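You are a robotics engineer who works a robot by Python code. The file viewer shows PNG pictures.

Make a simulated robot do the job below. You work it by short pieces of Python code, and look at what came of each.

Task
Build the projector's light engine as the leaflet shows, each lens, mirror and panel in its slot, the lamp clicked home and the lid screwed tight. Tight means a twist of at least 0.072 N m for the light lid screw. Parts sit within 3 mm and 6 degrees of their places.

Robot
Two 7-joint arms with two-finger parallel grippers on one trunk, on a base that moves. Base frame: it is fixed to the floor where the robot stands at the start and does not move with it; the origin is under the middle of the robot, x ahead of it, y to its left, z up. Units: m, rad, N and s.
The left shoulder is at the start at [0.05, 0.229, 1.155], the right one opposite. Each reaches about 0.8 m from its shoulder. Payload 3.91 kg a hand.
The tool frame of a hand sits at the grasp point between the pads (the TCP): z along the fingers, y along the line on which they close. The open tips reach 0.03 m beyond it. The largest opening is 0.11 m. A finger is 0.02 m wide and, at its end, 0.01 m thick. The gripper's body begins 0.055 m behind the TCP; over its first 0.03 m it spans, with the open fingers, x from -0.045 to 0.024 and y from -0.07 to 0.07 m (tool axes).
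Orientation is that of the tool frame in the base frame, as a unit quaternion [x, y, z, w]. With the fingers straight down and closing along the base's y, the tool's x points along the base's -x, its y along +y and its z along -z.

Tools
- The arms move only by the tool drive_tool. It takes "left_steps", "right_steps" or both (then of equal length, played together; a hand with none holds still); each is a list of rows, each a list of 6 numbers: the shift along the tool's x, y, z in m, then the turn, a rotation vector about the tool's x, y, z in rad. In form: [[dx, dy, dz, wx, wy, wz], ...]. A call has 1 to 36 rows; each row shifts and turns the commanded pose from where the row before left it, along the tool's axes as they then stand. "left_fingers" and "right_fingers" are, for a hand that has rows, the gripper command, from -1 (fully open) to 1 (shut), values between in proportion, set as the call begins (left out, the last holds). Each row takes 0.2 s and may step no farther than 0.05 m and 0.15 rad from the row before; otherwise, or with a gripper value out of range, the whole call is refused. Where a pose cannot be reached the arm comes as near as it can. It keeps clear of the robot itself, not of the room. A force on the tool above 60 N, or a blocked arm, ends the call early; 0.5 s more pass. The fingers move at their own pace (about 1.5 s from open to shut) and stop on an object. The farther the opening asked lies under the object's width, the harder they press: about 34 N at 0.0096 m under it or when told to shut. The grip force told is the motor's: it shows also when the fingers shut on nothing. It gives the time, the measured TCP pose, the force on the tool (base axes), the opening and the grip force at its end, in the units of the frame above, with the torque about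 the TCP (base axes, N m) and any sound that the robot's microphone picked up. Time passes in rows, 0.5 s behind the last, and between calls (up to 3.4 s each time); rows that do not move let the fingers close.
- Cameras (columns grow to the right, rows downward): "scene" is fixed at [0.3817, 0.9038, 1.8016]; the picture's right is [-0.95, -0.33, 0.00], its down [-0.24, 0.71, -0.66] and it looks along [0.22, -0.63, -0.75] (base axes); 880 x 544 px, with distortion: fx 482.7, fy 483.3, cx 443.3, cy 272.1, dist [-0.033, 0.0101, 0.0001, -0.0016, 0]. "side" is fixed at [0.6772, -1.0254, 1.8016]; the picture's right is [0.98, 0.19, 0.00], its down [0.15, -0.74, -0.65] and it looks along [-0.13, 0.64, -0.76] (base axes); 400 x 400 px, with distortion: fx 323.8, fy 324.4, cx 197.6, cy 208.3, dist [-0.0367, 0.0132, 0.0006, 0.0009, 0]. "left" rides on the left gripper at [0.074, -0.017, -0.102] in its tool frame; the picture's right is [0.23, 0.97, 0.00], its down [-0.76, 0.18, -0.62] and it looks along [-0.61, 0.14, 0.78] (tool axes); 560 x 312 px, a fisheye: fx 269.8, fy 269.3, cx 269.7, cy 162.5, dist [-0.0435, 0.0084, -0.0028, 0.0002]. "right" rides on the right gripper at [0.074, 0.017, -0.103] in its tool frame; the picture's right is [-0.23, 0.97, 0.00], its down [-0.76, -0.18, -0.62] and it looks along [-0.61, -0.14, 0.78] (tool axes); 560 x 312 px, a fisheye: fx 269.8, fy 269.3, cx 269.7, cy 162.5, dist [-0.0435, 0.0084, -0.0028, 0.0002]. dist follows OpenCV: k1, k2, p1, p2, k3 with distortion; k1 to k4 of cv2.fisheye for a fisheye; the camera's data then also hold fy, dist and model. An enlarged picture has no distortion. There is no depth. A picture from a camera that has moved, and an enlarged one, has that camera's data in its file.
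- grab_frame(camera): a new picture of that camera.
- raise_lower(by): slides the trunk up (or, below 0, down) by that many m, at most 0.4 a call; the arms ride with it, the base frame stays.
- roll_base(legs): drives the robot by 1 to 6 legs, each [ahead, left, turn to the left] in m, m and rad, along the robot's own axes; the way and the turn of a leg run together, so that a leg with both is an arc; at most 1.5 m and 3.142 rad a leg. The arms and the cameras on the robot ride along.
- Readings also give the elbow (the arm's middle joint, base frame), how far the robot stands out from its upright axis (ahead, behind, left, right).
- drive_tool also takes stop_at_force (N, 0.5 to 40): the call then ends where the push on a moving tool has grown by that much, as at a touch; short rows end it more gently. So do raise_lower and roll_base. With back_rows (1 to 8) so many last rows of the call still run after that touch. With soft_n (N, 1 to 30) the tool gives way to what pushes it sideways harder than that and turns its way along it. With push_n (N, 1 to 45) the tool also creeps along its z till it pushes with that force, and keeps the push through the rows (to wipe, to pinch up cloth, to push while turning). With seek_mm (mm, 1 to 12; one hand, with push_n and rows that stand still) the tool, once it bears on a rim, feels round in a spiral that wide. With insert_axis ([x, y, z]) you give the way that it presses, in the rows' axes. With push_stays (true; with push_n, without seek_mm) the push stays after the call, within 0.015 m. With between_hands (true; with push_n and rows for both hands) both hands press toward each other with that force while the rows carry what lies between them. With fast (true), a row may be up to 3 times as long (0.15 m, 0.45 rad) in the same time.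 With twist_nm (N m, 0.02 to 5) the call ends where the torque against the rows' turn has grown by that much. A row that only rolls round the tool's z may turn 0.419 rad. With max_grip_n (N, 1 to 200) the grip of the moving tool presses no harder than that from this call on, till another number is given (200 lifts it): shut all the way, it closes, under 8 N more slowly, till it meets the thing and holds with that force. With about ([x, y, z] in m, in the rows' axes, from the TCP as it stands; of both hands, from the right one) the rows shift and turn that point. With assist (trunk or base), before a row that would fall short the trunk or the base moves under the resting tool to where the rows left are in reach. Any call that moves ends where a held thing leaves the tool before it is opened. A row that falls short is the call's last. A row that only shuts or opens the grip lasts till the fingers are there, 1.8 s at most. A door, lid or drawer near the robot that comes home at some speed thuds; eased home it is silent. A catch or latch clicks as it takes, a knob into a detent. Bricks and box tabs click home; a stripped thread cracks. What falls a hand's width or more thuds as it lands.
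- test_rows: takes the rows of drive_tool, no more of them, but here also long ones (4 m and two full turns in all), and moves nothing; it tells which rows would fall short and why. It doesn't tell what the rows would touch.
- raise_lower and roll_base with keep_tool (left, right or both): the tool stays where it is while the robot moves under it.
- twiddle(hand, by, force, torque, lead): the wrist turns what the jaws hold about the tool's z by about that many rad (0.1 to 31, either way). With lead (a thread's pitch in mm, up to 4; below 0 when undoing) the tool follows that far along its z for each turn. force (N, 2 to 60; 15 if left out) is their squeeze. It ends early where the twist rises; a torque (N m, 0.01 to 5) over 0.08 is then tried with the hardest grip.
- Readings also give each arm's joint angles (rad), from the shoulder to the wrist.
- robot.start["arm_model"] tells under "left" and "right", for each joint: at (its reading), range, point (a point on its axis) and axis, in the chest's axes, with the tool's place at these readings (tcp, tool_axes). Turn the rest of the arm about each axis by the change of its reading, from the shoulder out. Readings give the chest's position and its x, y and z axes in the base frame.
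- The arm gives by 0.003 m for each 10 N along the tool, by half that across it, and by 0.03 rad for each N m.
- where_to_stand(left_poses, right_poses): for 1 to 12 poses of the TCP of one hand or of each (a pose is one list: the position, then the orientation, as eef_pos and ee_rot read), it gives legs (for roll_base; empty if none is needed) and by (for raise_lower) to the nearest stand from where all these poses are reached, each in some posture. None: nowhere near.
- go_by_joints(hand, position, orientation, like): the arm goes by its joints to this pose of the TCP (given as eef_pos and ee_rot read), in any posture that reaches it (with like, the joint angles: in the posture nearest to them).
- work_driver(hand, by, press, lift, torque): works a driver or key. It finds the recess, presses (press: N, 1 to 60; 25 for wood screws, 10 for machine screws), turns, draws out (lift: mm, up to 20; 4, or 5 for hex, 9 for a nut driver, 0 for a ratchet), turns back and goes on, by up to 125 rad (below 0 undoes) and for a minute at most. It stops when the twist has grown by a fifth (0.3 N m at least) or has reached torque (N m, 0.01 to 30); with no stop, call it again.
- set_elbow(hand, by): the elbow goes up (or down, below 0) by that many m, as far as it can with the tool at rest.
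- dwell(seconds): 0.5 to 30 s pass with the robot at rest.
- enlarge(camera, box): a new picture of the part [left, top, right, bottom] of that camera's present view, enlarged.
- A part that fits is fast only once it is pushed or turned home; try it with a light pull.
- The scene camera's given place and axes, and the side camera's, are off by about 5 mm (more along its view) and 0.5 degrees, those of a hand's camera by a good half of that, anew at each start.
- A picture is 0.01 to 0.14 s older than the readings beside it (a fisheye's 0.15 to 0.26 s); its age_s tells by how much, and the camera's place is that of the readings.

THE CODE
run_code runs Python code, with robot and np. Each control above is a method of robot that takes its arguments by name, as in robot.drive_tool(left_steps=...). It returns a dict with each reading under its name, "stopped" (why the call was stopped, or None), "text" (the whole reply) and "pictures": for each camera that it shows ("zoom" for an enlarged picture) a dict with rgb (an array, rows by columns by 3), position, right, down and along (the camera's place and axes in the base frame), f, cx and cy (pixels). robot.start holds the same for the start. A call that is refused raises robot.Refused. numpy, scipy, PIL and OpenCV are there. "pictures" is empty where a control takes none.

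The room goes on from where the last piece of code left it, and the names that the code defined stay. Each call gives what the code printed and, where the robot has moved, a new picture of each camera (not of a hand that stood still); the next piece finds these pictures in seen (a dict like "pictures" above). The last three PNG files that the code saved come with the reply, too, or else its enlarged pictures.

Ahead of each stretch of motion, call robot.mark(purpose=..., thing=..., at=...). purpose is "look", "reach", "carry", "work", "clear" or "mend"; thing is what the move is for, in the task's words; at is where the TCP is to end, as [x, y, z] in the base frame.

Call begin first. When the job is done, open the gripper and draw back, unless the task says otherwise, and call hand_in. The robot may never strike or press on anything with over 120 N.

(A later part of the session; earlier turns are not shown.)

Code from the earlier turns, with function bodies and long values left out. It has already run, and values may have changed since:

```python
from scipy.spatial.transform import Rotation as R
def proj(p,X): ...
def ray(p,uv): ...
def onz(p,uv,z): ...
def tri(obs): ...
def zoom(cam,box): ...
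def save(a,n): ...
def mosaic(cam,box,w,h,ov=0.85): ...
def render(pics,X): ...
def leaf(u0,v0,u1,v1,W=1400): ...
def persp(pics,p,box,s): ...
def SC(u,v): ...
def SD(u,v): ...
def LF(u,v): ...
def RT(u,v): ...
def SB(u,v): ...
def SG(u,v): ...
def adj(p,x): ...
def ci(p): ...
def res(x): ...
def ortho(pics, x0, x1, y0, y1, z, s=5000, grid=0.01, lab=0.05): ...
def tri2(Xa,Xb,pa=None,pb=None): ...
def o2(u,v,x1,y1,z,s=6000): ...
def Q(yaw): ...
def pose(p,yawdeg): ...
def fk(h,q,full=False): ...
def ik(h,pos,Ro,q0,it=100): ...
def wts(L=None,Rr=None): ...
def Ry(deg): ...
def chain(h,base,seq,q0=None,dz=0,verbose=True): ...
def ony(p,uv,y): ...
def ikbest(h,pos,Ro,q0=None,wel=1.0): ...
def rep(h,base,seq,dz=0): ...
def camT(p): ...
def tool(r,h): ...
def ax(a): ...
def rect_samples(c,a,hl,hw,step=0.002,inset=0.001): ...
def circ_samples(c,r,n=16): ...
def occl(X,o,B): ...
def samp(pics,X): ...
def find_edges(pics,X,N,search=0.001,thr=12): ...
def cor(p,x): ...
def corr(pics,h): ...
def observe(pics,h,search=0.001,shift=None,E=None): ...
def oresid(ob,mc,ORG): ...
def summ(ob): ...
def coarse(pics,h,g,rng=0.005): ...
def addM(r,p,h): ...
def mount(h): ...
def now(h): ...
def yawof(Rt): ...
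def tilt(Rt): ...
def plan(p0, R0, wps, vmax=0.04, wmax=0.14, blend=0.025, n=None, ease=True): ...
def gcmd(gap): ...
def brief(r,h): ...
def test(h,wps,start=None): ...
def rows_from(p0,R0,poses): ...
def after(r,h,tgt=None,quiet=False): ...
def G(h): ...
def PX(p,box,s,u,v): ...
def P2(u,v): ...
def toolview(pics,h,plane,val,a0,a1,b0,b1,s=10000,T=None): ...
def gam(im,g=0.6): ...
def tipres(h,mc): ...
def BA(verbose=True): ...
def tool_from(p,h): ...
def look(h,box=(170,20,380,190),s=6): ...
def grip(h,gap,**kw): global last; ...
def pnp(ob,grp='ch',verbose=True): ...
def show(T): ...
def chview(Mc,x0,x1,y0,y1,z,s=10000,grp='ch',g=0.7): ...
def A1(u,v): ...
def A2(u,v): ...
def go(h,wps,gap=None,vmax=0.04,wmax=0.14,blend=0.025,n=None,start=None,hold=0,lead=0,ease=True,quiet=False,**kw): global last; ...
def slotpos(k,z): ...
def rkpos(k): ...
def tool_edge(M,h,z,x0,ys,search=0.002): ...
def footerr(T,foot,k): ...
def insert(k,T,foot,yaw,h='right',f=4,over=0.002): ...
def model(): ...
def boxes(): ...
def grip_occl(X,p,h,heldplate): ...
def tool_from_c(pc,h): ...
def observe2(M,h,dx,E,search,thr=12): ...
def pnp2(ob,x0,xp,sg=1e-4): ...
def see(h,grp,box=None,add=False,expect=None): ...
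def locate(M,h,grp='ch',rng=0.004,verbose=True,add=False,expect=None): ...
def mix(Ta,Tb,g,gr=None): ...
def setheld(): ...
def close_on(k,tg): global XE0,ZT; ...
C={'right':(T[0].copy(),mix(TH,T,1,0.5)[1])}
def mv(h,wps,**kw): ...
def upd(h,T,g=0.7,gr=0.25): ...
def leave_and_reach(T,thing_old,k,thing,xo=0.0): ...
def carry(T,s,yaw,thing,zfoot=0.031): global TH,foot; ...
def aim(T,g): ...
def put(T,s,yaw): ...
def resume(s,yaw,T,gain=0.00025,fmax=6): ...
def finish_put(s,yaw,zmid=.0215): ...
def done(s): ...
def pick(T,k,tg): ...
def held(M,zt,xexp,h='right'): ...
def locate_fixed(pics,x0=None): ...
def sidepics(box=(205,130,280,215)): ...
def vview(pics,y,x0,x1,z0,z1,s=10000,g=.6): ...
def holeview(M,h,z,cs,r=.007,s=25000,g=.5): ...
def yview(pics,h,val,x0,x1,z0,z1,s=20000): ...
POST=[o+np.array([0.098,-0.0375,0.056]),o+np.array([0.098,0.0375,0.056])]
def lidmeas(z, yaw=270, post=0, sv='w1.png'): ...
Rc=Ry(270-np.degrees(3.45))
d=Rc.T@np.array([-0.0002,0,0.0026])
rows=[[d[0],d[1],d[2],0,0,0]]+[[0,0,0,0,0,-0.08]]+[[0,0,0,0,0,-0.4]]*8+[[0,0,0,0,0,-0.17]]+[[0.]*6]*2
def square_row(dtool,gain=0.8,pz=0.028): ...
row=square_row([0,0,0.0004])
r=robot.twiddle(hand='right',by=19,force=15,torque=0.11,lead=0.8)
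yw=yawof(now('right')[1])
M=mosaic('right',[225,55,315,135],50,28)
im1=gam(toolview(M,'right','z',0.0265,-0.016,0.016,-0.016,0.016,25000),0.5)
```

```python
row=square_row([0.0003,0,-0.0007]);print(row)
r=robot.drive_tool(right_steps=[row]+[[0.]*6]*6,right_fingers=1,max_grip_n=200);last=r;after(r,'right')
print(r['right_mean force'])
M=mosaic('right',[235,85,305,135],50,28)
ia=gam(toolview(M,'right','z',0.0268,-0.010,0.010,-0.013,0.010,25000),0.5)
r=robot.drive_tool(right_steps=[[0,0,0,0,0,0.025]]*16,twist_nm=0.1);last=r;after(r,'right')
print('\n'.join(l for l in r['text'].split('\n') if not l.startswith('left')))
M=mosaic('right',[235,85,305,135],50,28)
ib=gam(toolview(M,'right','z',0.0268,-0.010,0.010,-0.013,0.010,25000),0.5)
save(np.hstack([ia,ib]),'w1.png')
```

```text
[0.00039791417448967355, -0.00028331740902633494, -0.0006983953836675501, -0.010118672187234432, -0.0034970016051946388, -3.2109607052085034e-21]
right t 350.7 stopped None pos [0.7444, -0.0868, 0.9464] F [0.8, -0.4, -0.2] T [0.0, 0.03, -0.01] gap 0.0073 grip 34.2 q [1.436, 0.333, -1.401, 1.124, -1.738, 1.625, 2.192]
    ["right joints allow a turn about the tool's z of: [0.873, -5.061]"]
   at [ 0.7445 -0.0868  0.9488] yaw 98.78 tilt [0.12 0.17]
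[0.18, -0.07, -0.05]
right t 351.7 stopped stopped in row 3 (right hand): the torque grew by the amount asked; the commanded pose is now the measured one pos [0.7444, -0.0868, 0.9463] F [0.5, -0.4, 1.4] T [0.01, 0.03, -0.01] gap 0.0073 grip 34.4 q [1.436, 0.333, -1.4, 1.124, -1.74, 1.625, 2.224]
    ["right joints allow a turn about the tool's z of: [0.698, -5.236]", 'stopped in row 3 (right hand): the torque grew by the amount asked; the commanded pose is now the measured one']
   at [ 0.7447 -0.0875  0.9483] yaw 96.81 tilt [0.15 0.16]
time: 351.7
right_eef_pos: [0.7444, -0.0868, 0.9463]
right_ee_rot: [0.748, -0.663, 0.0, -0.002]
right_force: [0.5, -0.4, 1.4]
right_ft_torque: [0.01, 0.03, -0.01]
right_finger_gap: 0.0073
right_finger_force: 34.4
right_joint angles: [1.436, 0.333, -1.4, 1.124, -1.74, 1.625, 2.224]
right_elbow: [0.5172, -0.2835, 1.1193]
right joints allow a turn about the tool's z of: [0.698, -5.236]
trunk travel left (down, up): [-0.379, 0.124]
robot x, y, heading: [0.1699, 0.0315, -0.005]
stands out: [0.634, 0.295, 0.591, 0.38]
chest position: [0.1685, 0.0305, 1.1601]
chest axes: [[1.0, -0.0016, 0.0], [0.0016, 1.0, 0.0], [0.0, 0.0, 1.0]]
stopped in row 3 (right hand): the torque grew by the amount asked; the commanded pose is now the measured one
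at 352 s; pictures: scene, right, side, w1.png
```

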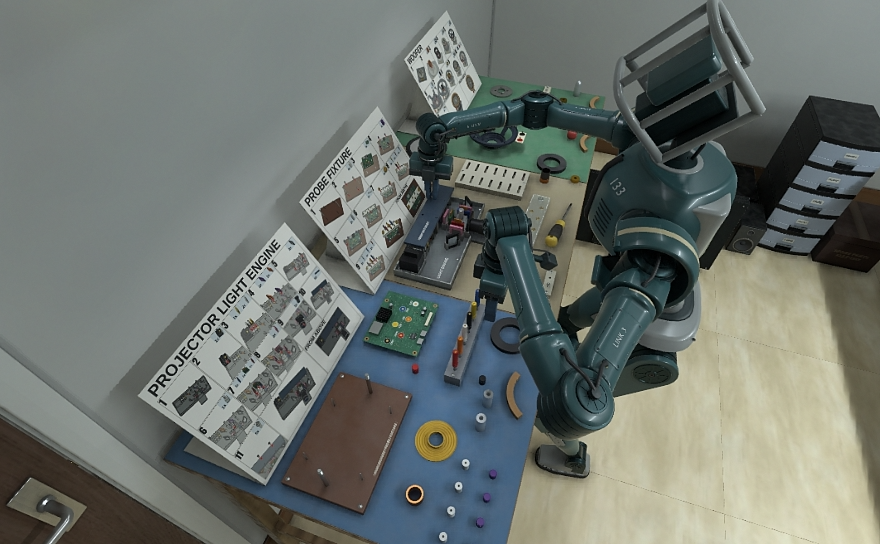

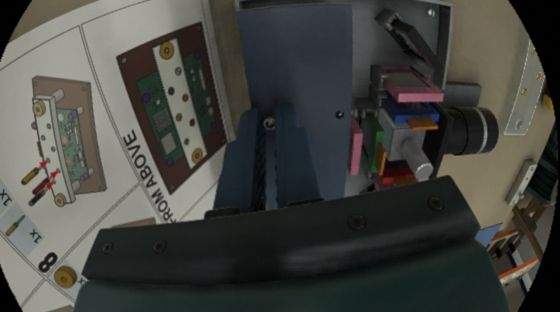

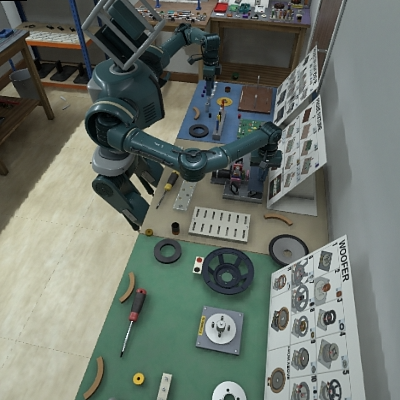

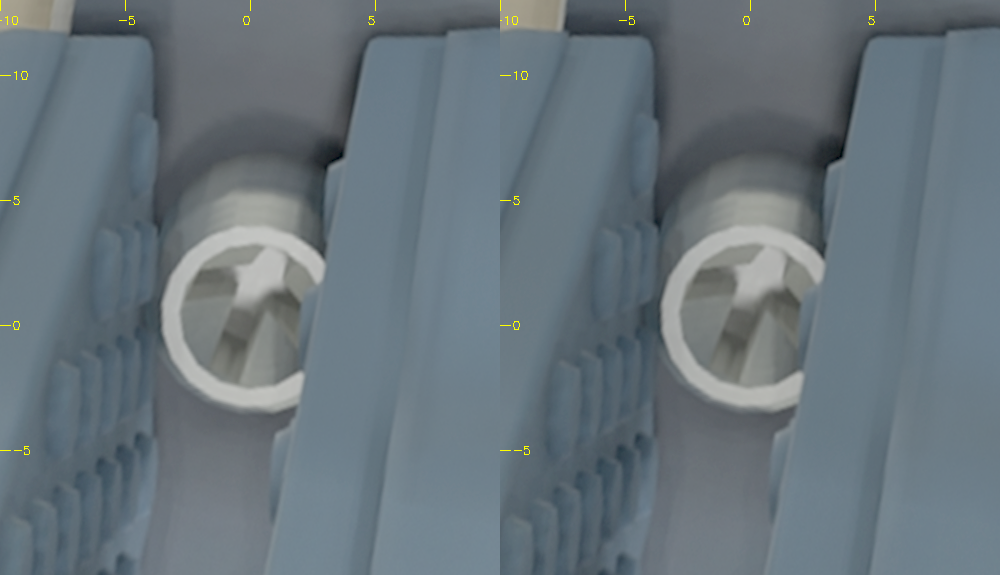

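```python
C['right']=(np.array(last['right_eef_pos'],float),R.from_quat(last['right_ee_rot']).as_matrix())
yw=yawof(C['right'][1]);print(yw)
p0=C['right'][0]
robot.mark(purpose='clear',thing='first lid screw',at=[float(p0[0]),float(p0[1]),0.975])
r=mv('right',[(np.array([p0[0],p0[1],0.975]),Ry(yw))],gap=0.018,lead=1,n=3,quiet=True)
S2=np.array([0.3737,0.0866,0.909])
robot.mark(purpose='reach',thing='second lid screw',at=[float(S2[0]),float(S2[1]),0.9008])
r=mv('right',[(np.array([p0[0]-0.02,p0[1]+0.005,1.0]),Ry(yw+5)),(np.array([S2[0]+0.02,S2[1]-0.005,0.995]),Ry(172)),(np.array([S2[0],S2[1],0.95]),Ry(180)),(S2,Ry(180))],hold=2,blend=0.03)
M=mosaic('right',[235,85,305,135],50,28)
im1=gam(toolview(M,'right','z',0.034,-0.016,0.016,-0.014,0.014,25000),0.6)
save(im1,'w1.png')
```

```text
96.89454596677525
right t 356.5 stopped None pos [0.3738, 0.0862, 0.9087] F [-0.1, -0.4, -1.0] T [0.02, -0.01, -0.04] gap 0.0186 grip 0.1 q [1.375, -0.017, -1.682, 2.126, -1.796, 1.588, 2.152]
    ["right joints allow a turn about the tool's z of: [0.873, -2.443]"]
   at [0.3746 0.0862 0.9092] yaw -179.90 tilt [ 0.24 -0.15] err mm [ 0.88 -0.4   0.19] rot mrad [-2.6 -4.2  1.7]
at 357 s; pictures: scene, right, side, w1.png
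```

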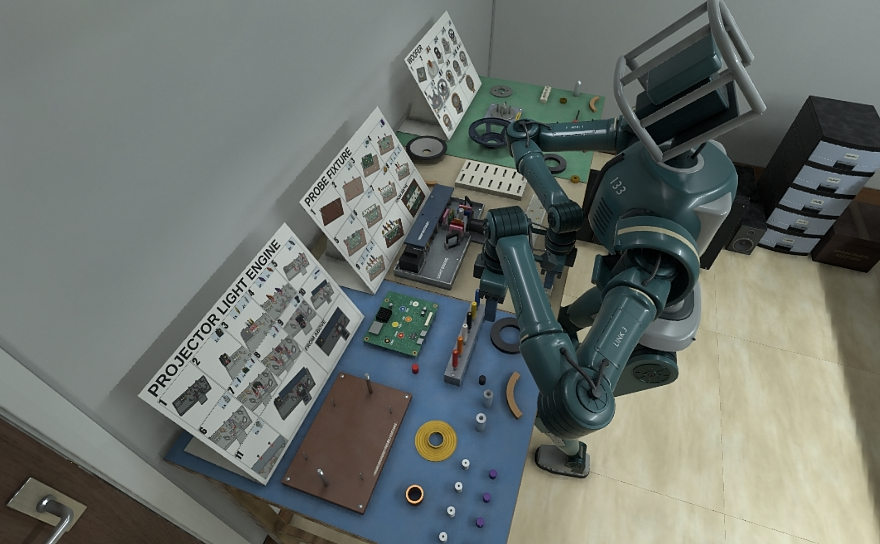

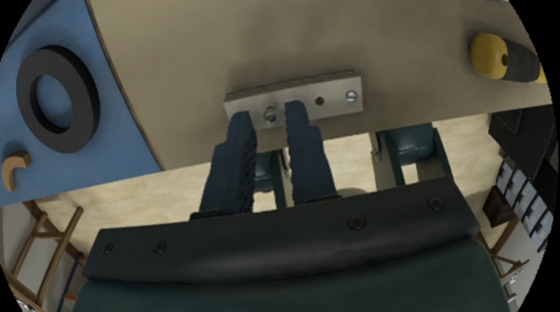

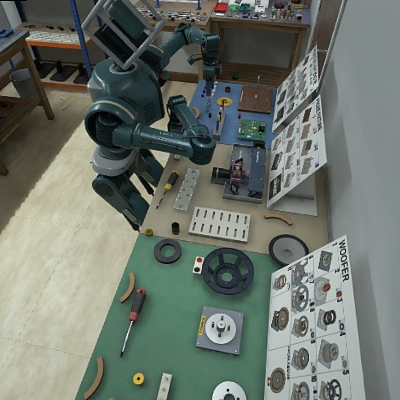

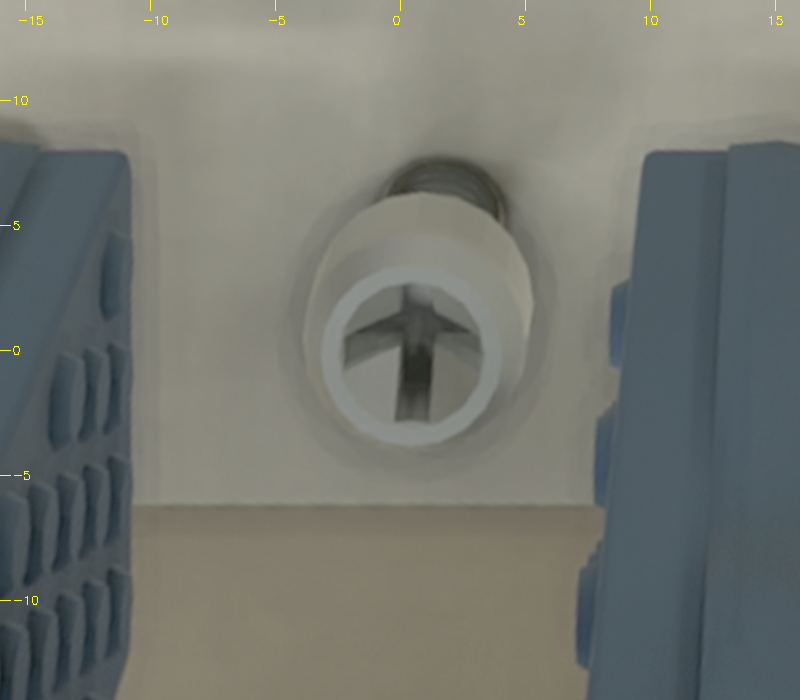

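```python
p=C['right'][0]+np.array([-0.0004,-0.0004,-0.0078])
r=mv('right',[(p,Ry(180))],gap=0.015,n=3,quiet=True)
r=mv('right',[(p,Ry(180))],gap=0.0,n=1,hold=5,max_grip_n=20)
print(r['right_mean force'])
M=mosaic('right',[235,85,305,135],50,28)
ia=gam(toolview(M,'right','z',0.0257,-0.012,0.012,-0.016,0.012,25000),0.6)
if 0.007<r['right_finger_gap']<0.0095:
    robot.mark(purpose='carry',thing='second lid screw',at=[float(POST[1][0]),float(POST[1][1]),float(POST[1][2]+0.034)])
    P1=POST[1]+np.array([0.0003,0.0006,0.0437+0.006])
    r=mv('right',[(p+np.array([0,0,0.03]),Ry(180))],n=4,hold=1)
    M=mosaic('right',[235,75,305,135],50,28)
    ib=gam(toolview(M,'right','x',0.0,-0.012,0.012,0.022,0.050,25000),0.6)
    save(np.hstack([ia[:700],ib[:700]]),'w1.png')
else: save(ia,'w1.png')
```

```text
right t 359.4 stopped None pos [0.3745, 0.0852, 0.9013] F [0.4, 0.1, 0.2] T [0.03, 0.02, 0.02] gap 0.008 grip 23.6 q [1.365, -0.014, -1.7, 2.128, -1.815, 1.578, 2.152]
    ["right joints allow a turn about the tool's z of: [1.047, -2.443]"]
   at [0.3741 0.0855 0.9037] yaw 179.98 tilt [ 0.17 -0.06] err mm [ 0.79 -0.69  2.51] rot mrad [-1.1 -3.  -0.4]
[0.03, -0.07, 0.09]
right t 360.5 stopped None pos [0.3716, 0.0838, 0.9314] F [-0.6, -0.4, -0.9] T [0.01, 0.03, -0.03] gap 0.008 grip 23.3 q [1.407, -0.019, -1.621, 2.15, -1.737, 1.623, 2.168]
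    ["right joints allow a turn about the tool's z of: [0.873, -2.443]"]
   at [0.3726 0.0843 0.9332] yaw -179.95 tilt [ 0.19 -0.1 ] err mm [-0.7  -1.85  1.97] rot mrad [-1.7 -3.4  0.9]
at 361 s; pictures: scene, right, side, w1.png
```

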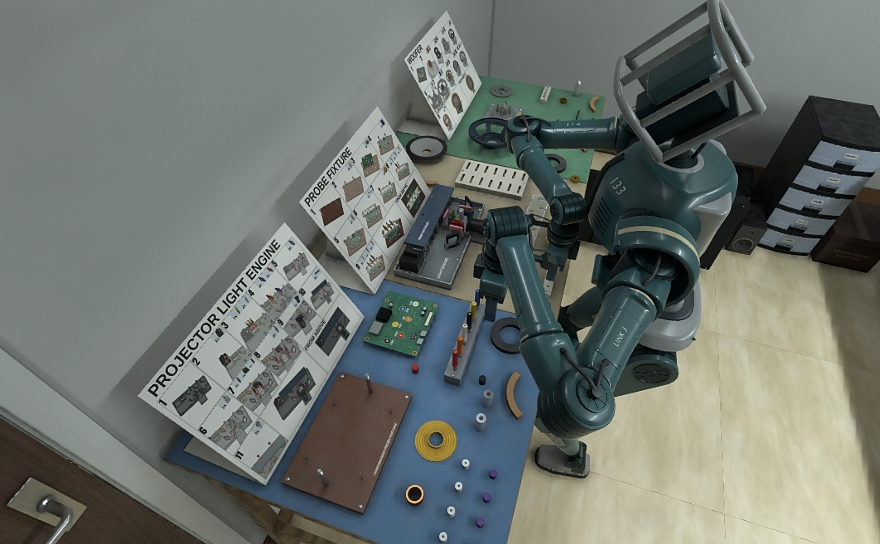

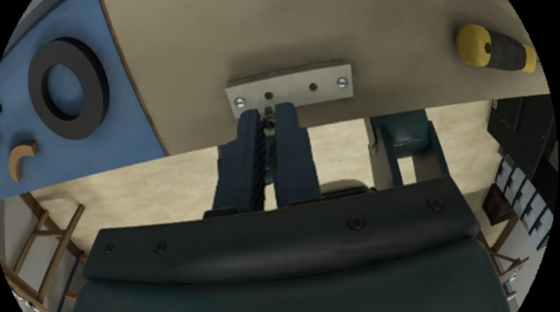

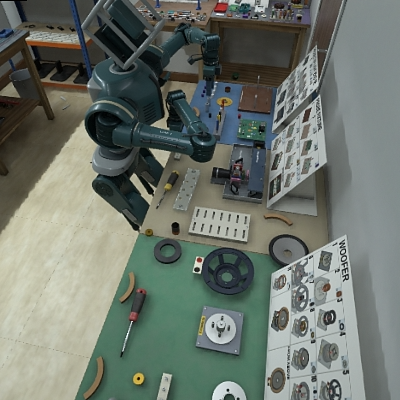

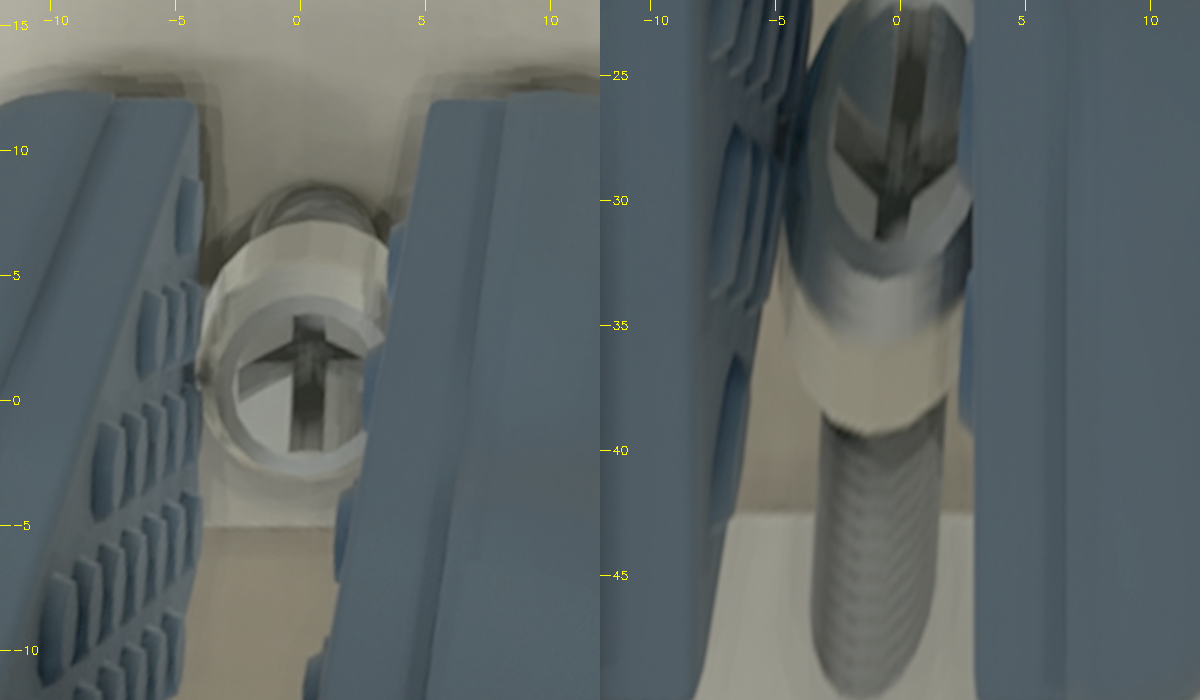

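```python
M=mosaic('right',[235,75,305,135],50,28)
ia=gam(toolview(M,'right','x',0.0,-0.012,0.012,0.022,0.054,25000),0.6)
r=robot.dwell(seconds=1.0)
M=mosaic('right',[235,75,305,135],50,28)
ib=gam(toolview(M,'right','x',0.0,-0.012,0.012,0.022,0.054,25000),0.6)
print(r['right_finger_gap'],r['right_finger_force'])
save(np.hstack([ia,ib]),'w1.png')
```

```text
0.008 23.7
at 362 s; pictures: scene, side, w1.png
```

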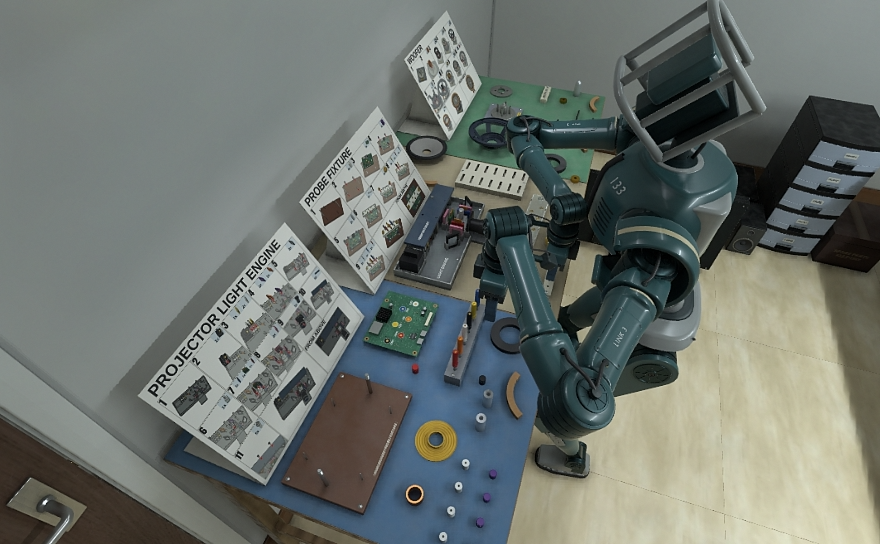

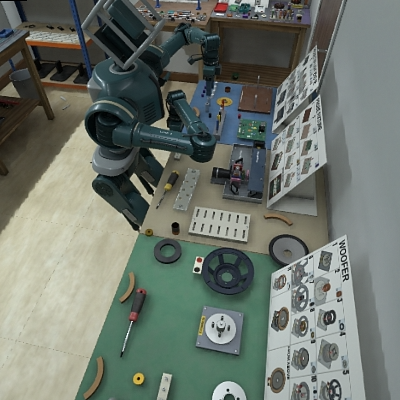

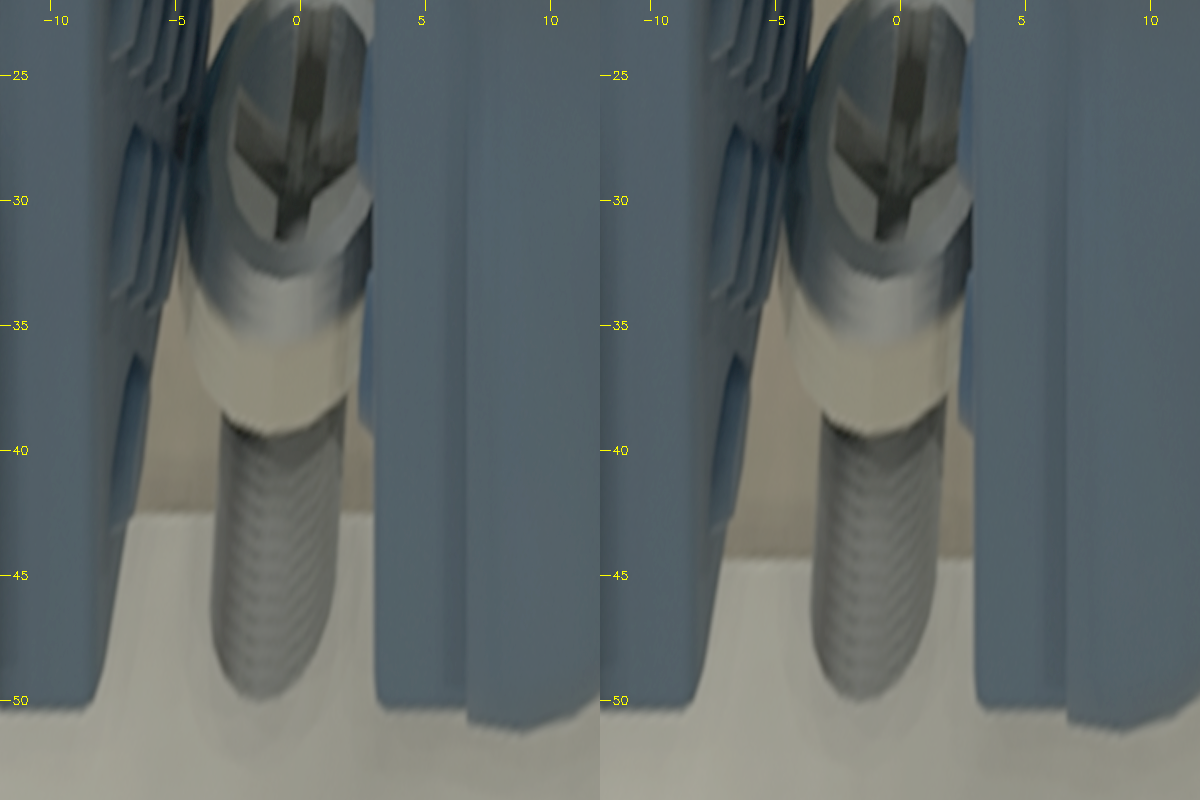

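```python
P1=POST[1]+np.array([0.0010,0.0003,0.0445+0.0055])
r=mv('right',[(np.array([0.40,0.082,1.0]),Ry(186)),(np.array([P1[0]-0.03,P1[1]+0.008,1.0]),Ry(262)),(P1,Ry(270))],hold=2,blend=0.04)
M=mosaic('right',[225,55,315,135],50,28)
im1=gam(toolview(M,'right','z',0.0505,-0.016,0.016,-0.016,0.016,25000),0.5)
ib=gam(toolview(M,'right','x',0.0,-0.008,0.008,0.026,0.058,25000),0.6)
save(np.hstack([im1[:800],ib[:800]]),'w1.png')
lidmeas(0.0505,yaw=270,post=1,sv='w2.png')
```

```text
right t 365.0 stopped None pos [0.7465, -0.0104, 0.9652] F [0.2, 0.8, -0.1] T [-0.01, 0.01, 0.0] gap 0.008 grip 23.0 q [1.525, 0.119, -1.47, 0.949, -1.665, 1.628, -0.745]
    ["right joints allow a turn about the tool's z of: [3.665, -2.269]"]
   at [ 0.745  -0.0118  0.9668] yaw -90.16 tilt [-0.17 -0.36] err mm [-0.74 -1.    1.08] rot mrad [-6.2  3.  -2.7]
[-0.075 -0.04 ] [242. 197.]
[-0.   -0.04] [210. 119.]
[-0.075  0.   ] [291. 189.]
at 365 s; pictures: scene, right, side, w1.png, w2.png
```

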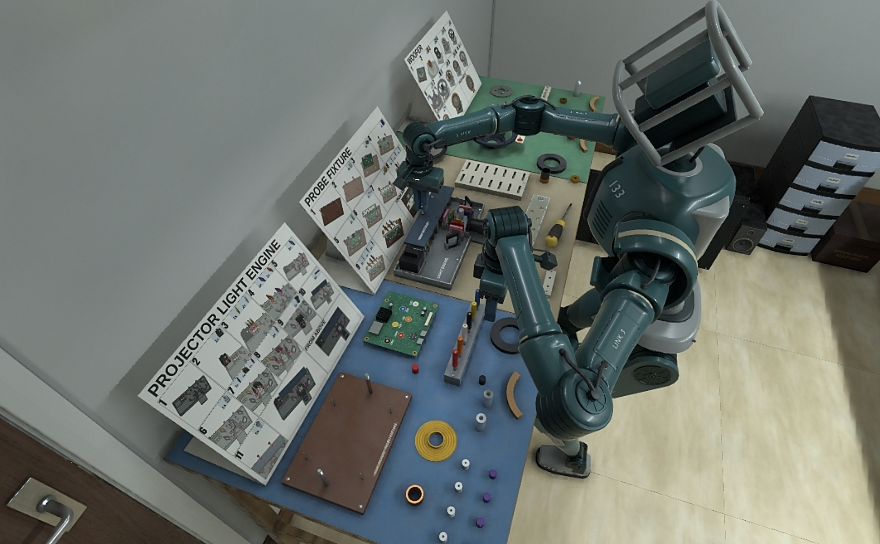

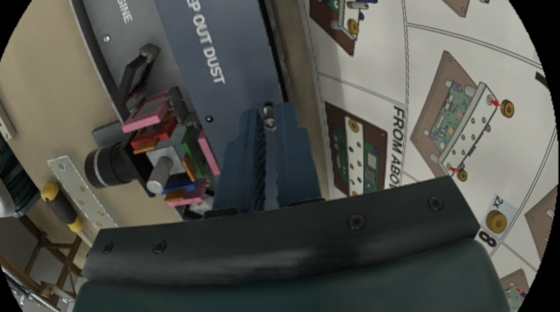

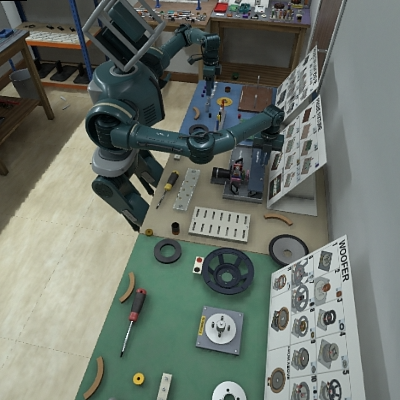

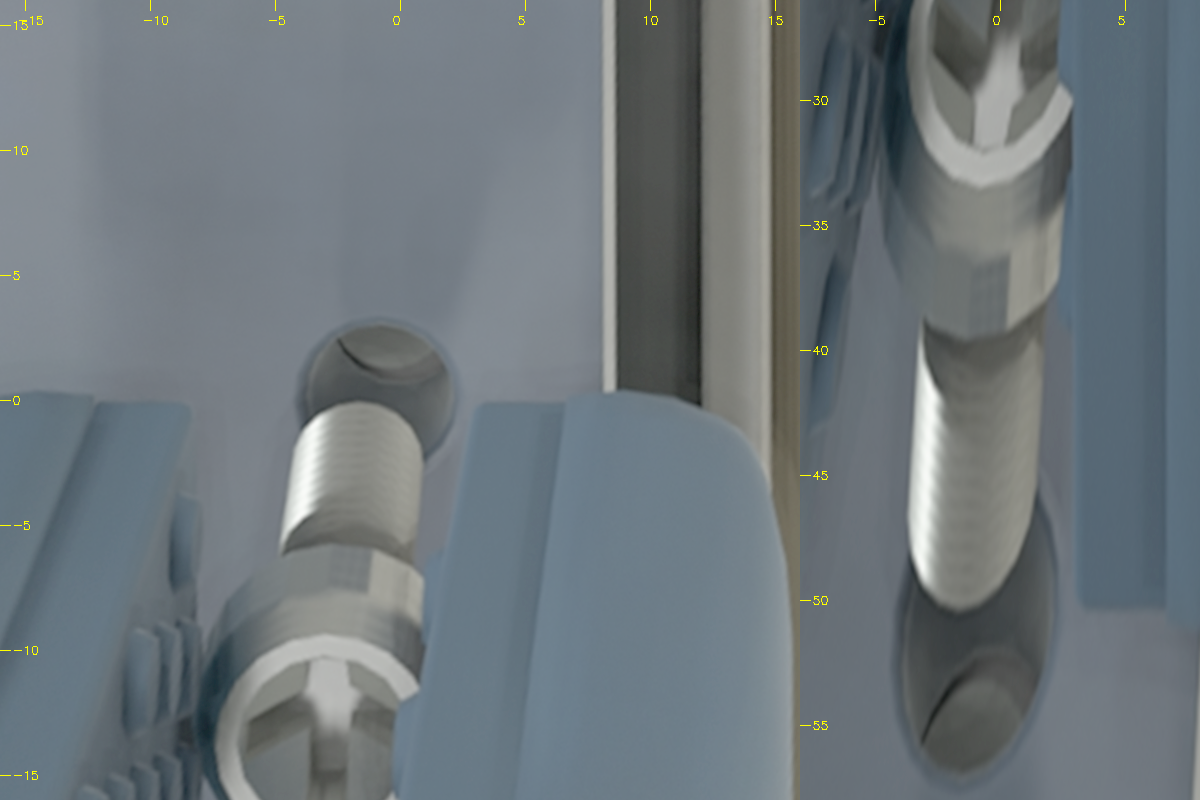

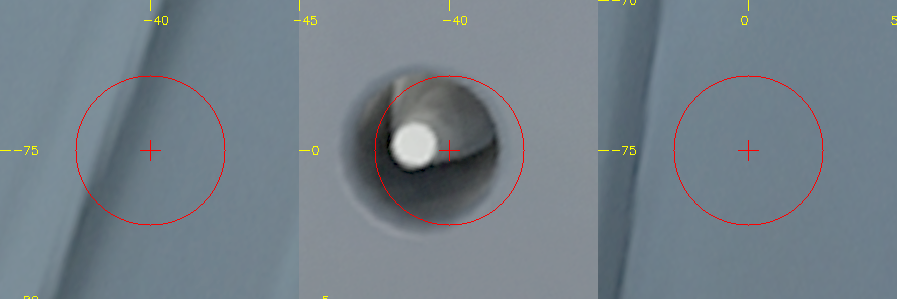

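```python
c0=C['right'][0]
pts=[c0+np.array([0,0,-0.003]),c0+np.array([0,0,-0.0055]),c0+np.array([0,0,-0.0075])]+[c0+np.array([-0.0009*k/4,0.0002*k/4,-0.0075-0.0077*k/4]) for k in range(1,5)]
rows=rows_from(c0,C['right'][1],[(p,Ry(270)) for p in pts])
r=robot.drive_tool(right_steps=rows,stop_at_force=4);last=r;after(r,'right')
M=mosaic('right',[225,55,315,135],50,28)
im1=gam(toolview(M,'right','z',0.0347,-0.016,0.016,-0.016,0.016,25000),0.5)
save(im1,'w1.png')
lidmeas(0.0347,yaw=270,post=1,sv='w2.png')
```

```text
right t 366.7 stopped None pos [0.7449, -0.0113, 0.9529] F [0.5, -0.6, 0.9] T [-0.05, 0.02, -0.01] gap 0.008 grip 23.3 q [1.506, 0.12, -1.478, 0.956, -1.676, 1.607, -0.74]
    ["right joints allow a turn about the tool's z of: [3.665, -2.269]"]
   at [ 0.7448 -0.011   0.9535] yaw -90.13 tilt [-0.1  -0.38]
[-0.075 -0.04 ] [241. 212.]
[-0.   -0.04] [205. 131.]
[-0.075  0.   ] [292. 204.]
at 367 s; pictures: scene, right, side, w1.png, w2.png
```

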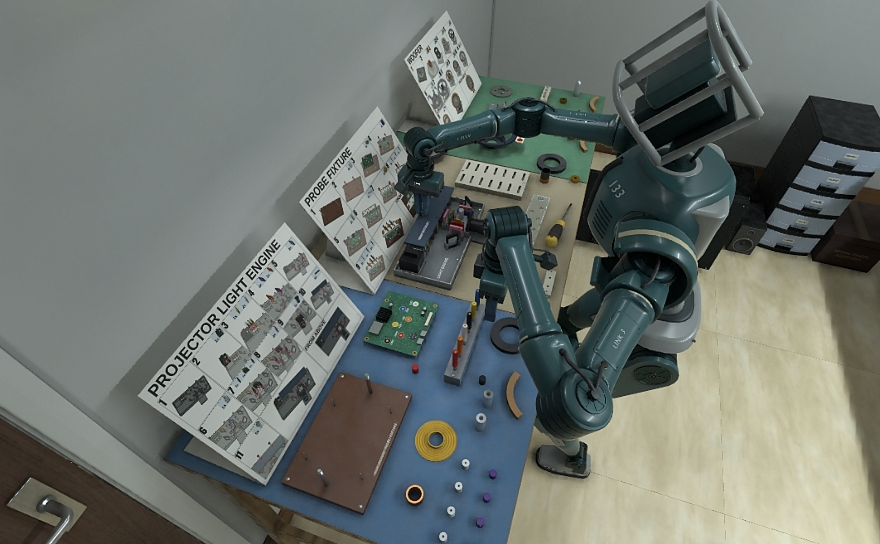

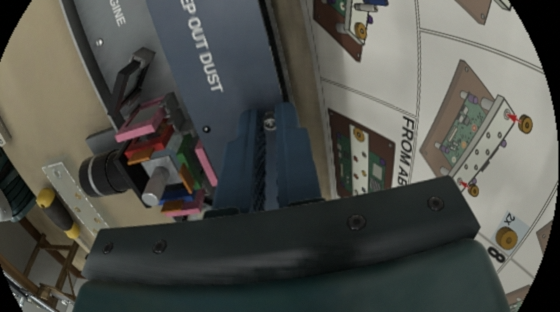

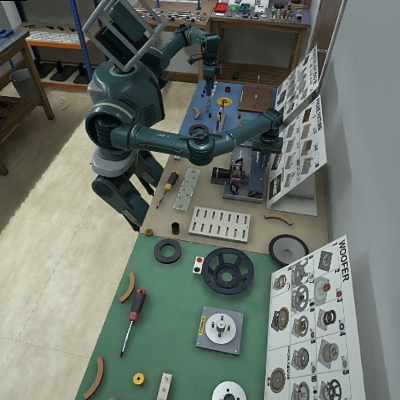

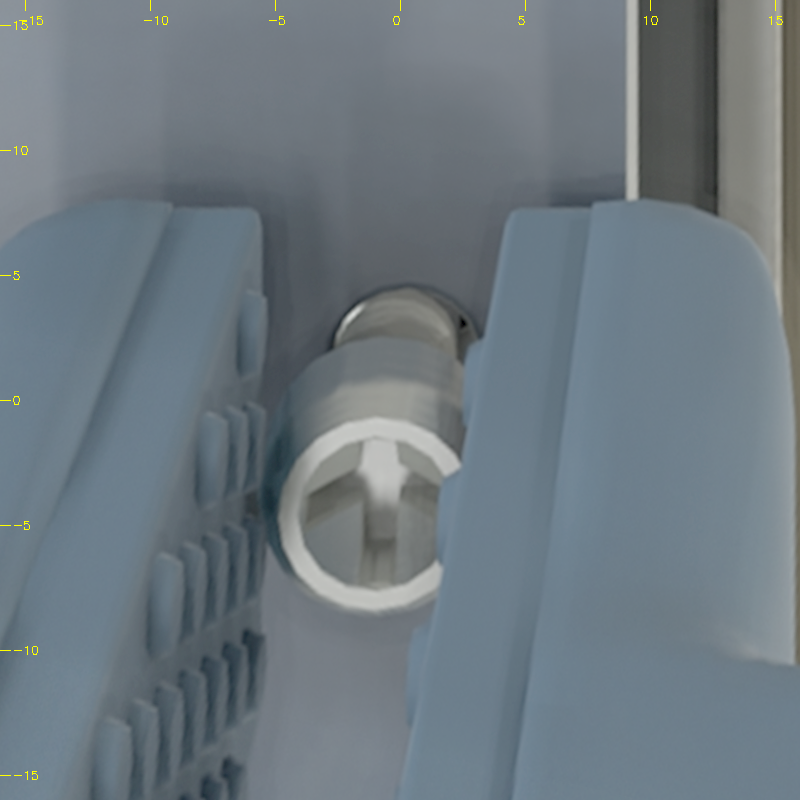

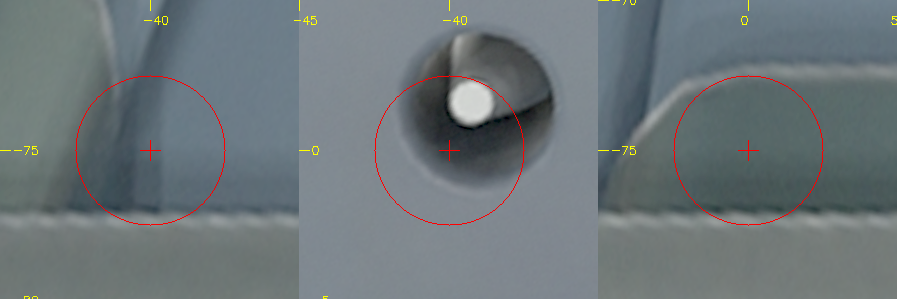

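```python
print(now('right')[0])
r=robot.drive_tool(right_steps=[[0.0001,0,0.0008,0,0,0]]*2+[[0.]*6]*3,push_n=3);last=r;after(r,'right')
print(r['right_mean force'])
M=mosaic('right',[225,55,315,135],50,28)
im1=gam(toolview(M,'right','z',0.0347,-0.016,0.016,-0.016,0.016,25000),0.5)
save(im1,'w1.png')
lidmeas(0.0347,yaw=270,post=1,sv='w2.png')
```

```text
[ 0.74476143 -0.01096598  0.9534737 ]
right t 368.0 stopped None pos [0.7448, -0.0112, 0.9494] F [-2.5, -3.7, 2.9] T [-0.07, 0.0, 0.01] gap 0.008 grip 23.4 q [1.503, 0.12, -1.482, 0.956, -1.677, 1.606, -0.738]
    ["right joints allow a turn about the tool's z of: [3.665, -2.269]"]
   at [ 0.7437 -0.0116  0.9521] yaw -90.17 tilt [-0.06 -0.39]
[-0.83, -2.9, 4.45]
[-0.075 -0.04 ] [241. 212.]
[-0.   -0.04] [205. 131.]
[-0.075  0.   ] [292. 204.]
at 368 s; pictures: scene, side, w1.png, w2.png
```

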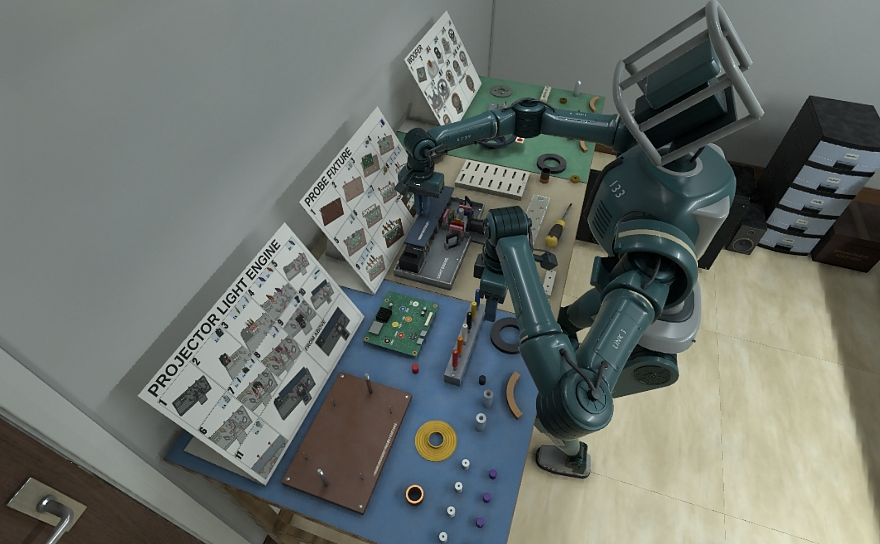

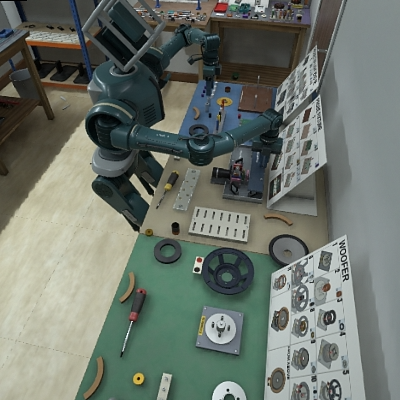

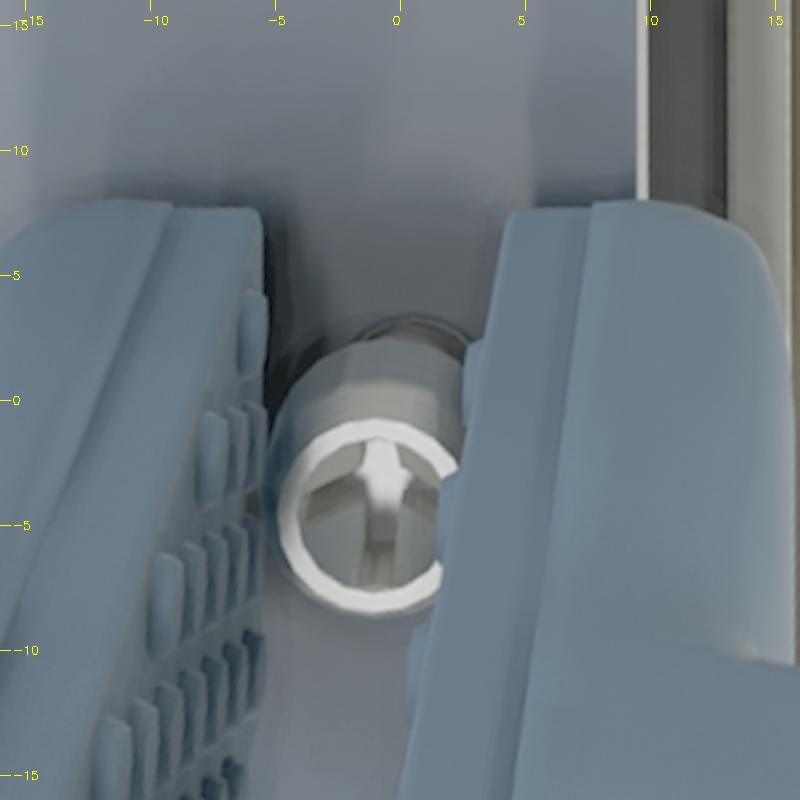

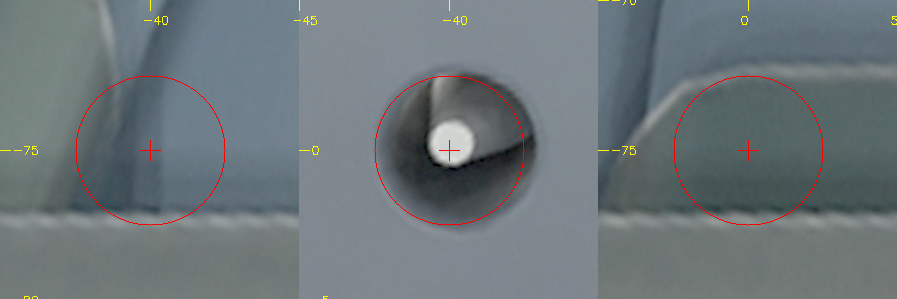

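```python
robot.mark(purpose='work',thing='second lid screw',at=[float(POST[1][0]),float(POST[1][1]),float(POST[1][2]+0.031)])
rows=[[-0.0004,-0.0001,0,0,0,0.15]]+[[0,0,0,0,0,0.35]]*9+[[0,0,0,0,0,0.1]]+[[0.]*6]*2
r=robot.drive_tool(right_steps=rows,push_n=3.5,twist_nm=0.1);last=r;after(r,'right')
print('\n'.join(l for l in r['text'].split('\n') if not l.startswith('left')))
yw=yawof(now('right')[1])
M=mosaic('right',[225,55,315,135],50,28)
im1=gam(toolview(M,'right','z',0.034,-0.016,0.016,-0.016,0.016,25000),0.5)
save(im1,'w1.png')
lidmeas(0.034,yaw=yw,post=1,sv='w2.png')
```

```text
right t 370.8 stopped None pos [0.7447, -0.0113, 0.9494] F [1.0, -3.4, 4.2] T [-0.06, 0.02, 0.01] gap 0.008 grip 23.0 q [1.457, 0.124, -1.393, 0.972, -1.763, 1.642, 2.662]
    ["right joints allow a turn about the tool's z of: [0.349, -5.585]"]
   at [ 0.7445 -0.0117  0.9509] yaw 75.07 tilt [ 0.28 -0.33]
time: 370.8
right_eef_pos: [0.7447, -0.0113, 0.9494]
right_ee_rot: [-0.61, 0.793, -0.002, 0.0]
right_force: [1.0, -3.4, 4.2]
right_mean force: [0.77, -2.34, 3.39]
right_ft_torque: [-0.06, 0.02, 0.01]
right_finger_gap: 0.008
right_finger_force: 23.0
right_joint angles: [1.457, 0.124, -1.393, 0.972, -1.763, 1.642, 2.662]
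right_elbow: [0.528, -0.2174, 1.1218]
right joints allow a turn about the tool's z of: [0.349, -5.585]
trunk travel left (down, up): [-0.375, 0.128]
robot x, y, heading: [0.1699, 0.0315, -0.005]
stands out: [0.635, 0.295, 0.591, 0.316]
chest position: [0.1679, 0.0297, 1.1529]
chest axes: [[1.0, -0.0016, 0.0003], [0.0016, 1.0, 0.0002], [-0.0003, -0.0002, 1.0]]
out of view (np.float64(0.08277301501317526), np.float64(0.01932945901024299)) [268.83943611 -32.95247462]
[0.0103 0.0386] [333.  90.]
[ 0.0725 -0.0193] [198.   6.]
at 371 s; pictures: scene, right, side, w1.png, w2.png
```

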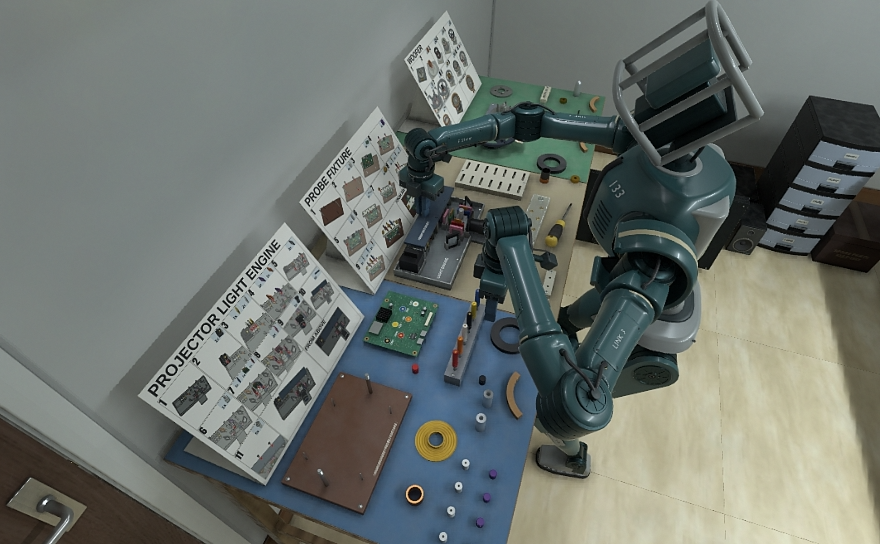

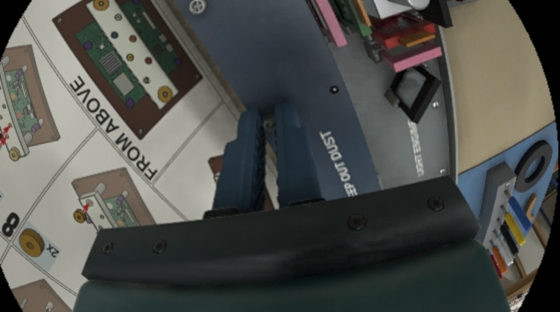

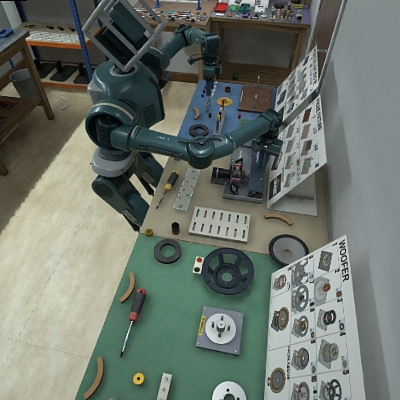

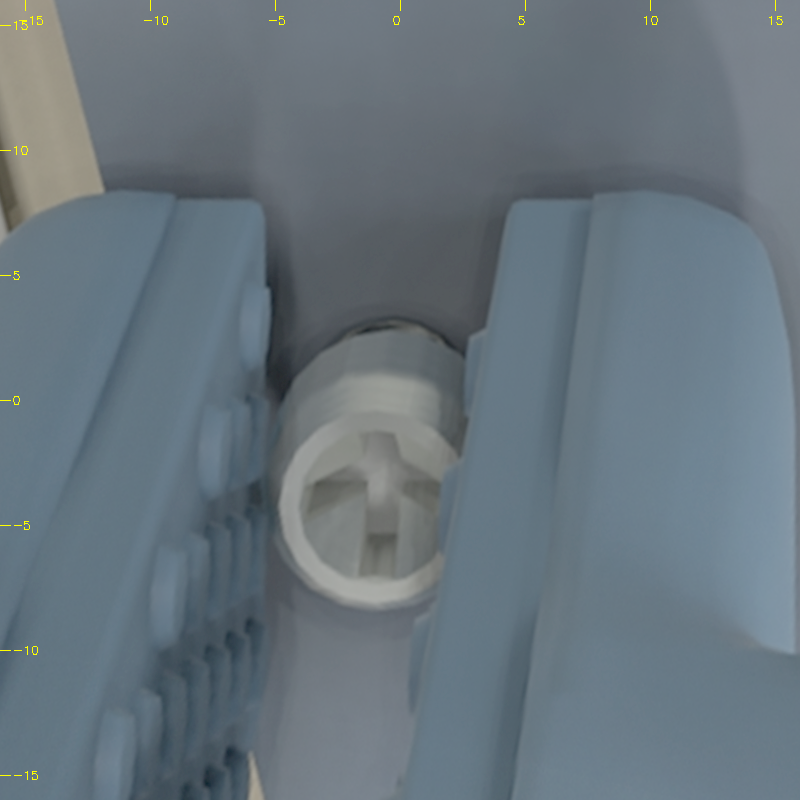

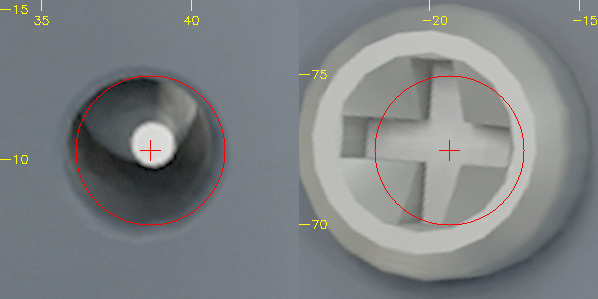

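```python
Rc=Ry(270-np.degrees(3.4))
d=Rc.T@np.array([0.0005,0.0,0.0015])
rows=[[d[0],d[1],d[2],0,0,0]]+[[0,0,0,0,0,-0.08]]+[[0,0,0,0,0,-0.4]]*8+[[0,0,0,0,0,-0.12]]+[[0.]*6]*2
r=robot.drive_tool(right_steps=rows,right_fingers=gcmd(0.017));last=r;after(r,'right')
M=mosaic('right',[225,55,315,135],50,28)
im1=gam(toolview(M,'right','z',0.027,-0.016,0.016,-0.016,0.016,25000),0.5)
save(im1,'w1.png')
lidmeas(0.0342,yaw=270,post=1,sv='w3.png')
```

```text
right t 373.5 stopped None pos [0.7456, -0.0112, 0.9485] F [-0.8, -0.3, -0.3] T [0.03, -0.02, -0.02] gap 0.017 grip 0.1 q [1.51, 0.124, -1.499, 0.955, -1.655, 1.588, -0.749]
    ["right joints allow a turn about the tool's z of: [3.665, -2.269]"]
   at [ 0.7455 -0.0115  0.9497] yaw -89.73 tilt [-0.09  0.11]
[-0.075 -0.04 ] [241. 212.]
[-0.   -0.04] [205. 132.]
[-0.075  0.   ] [292. 204.]
at 374 s; pictures: scene, right, side, w1.png, w3.png
```

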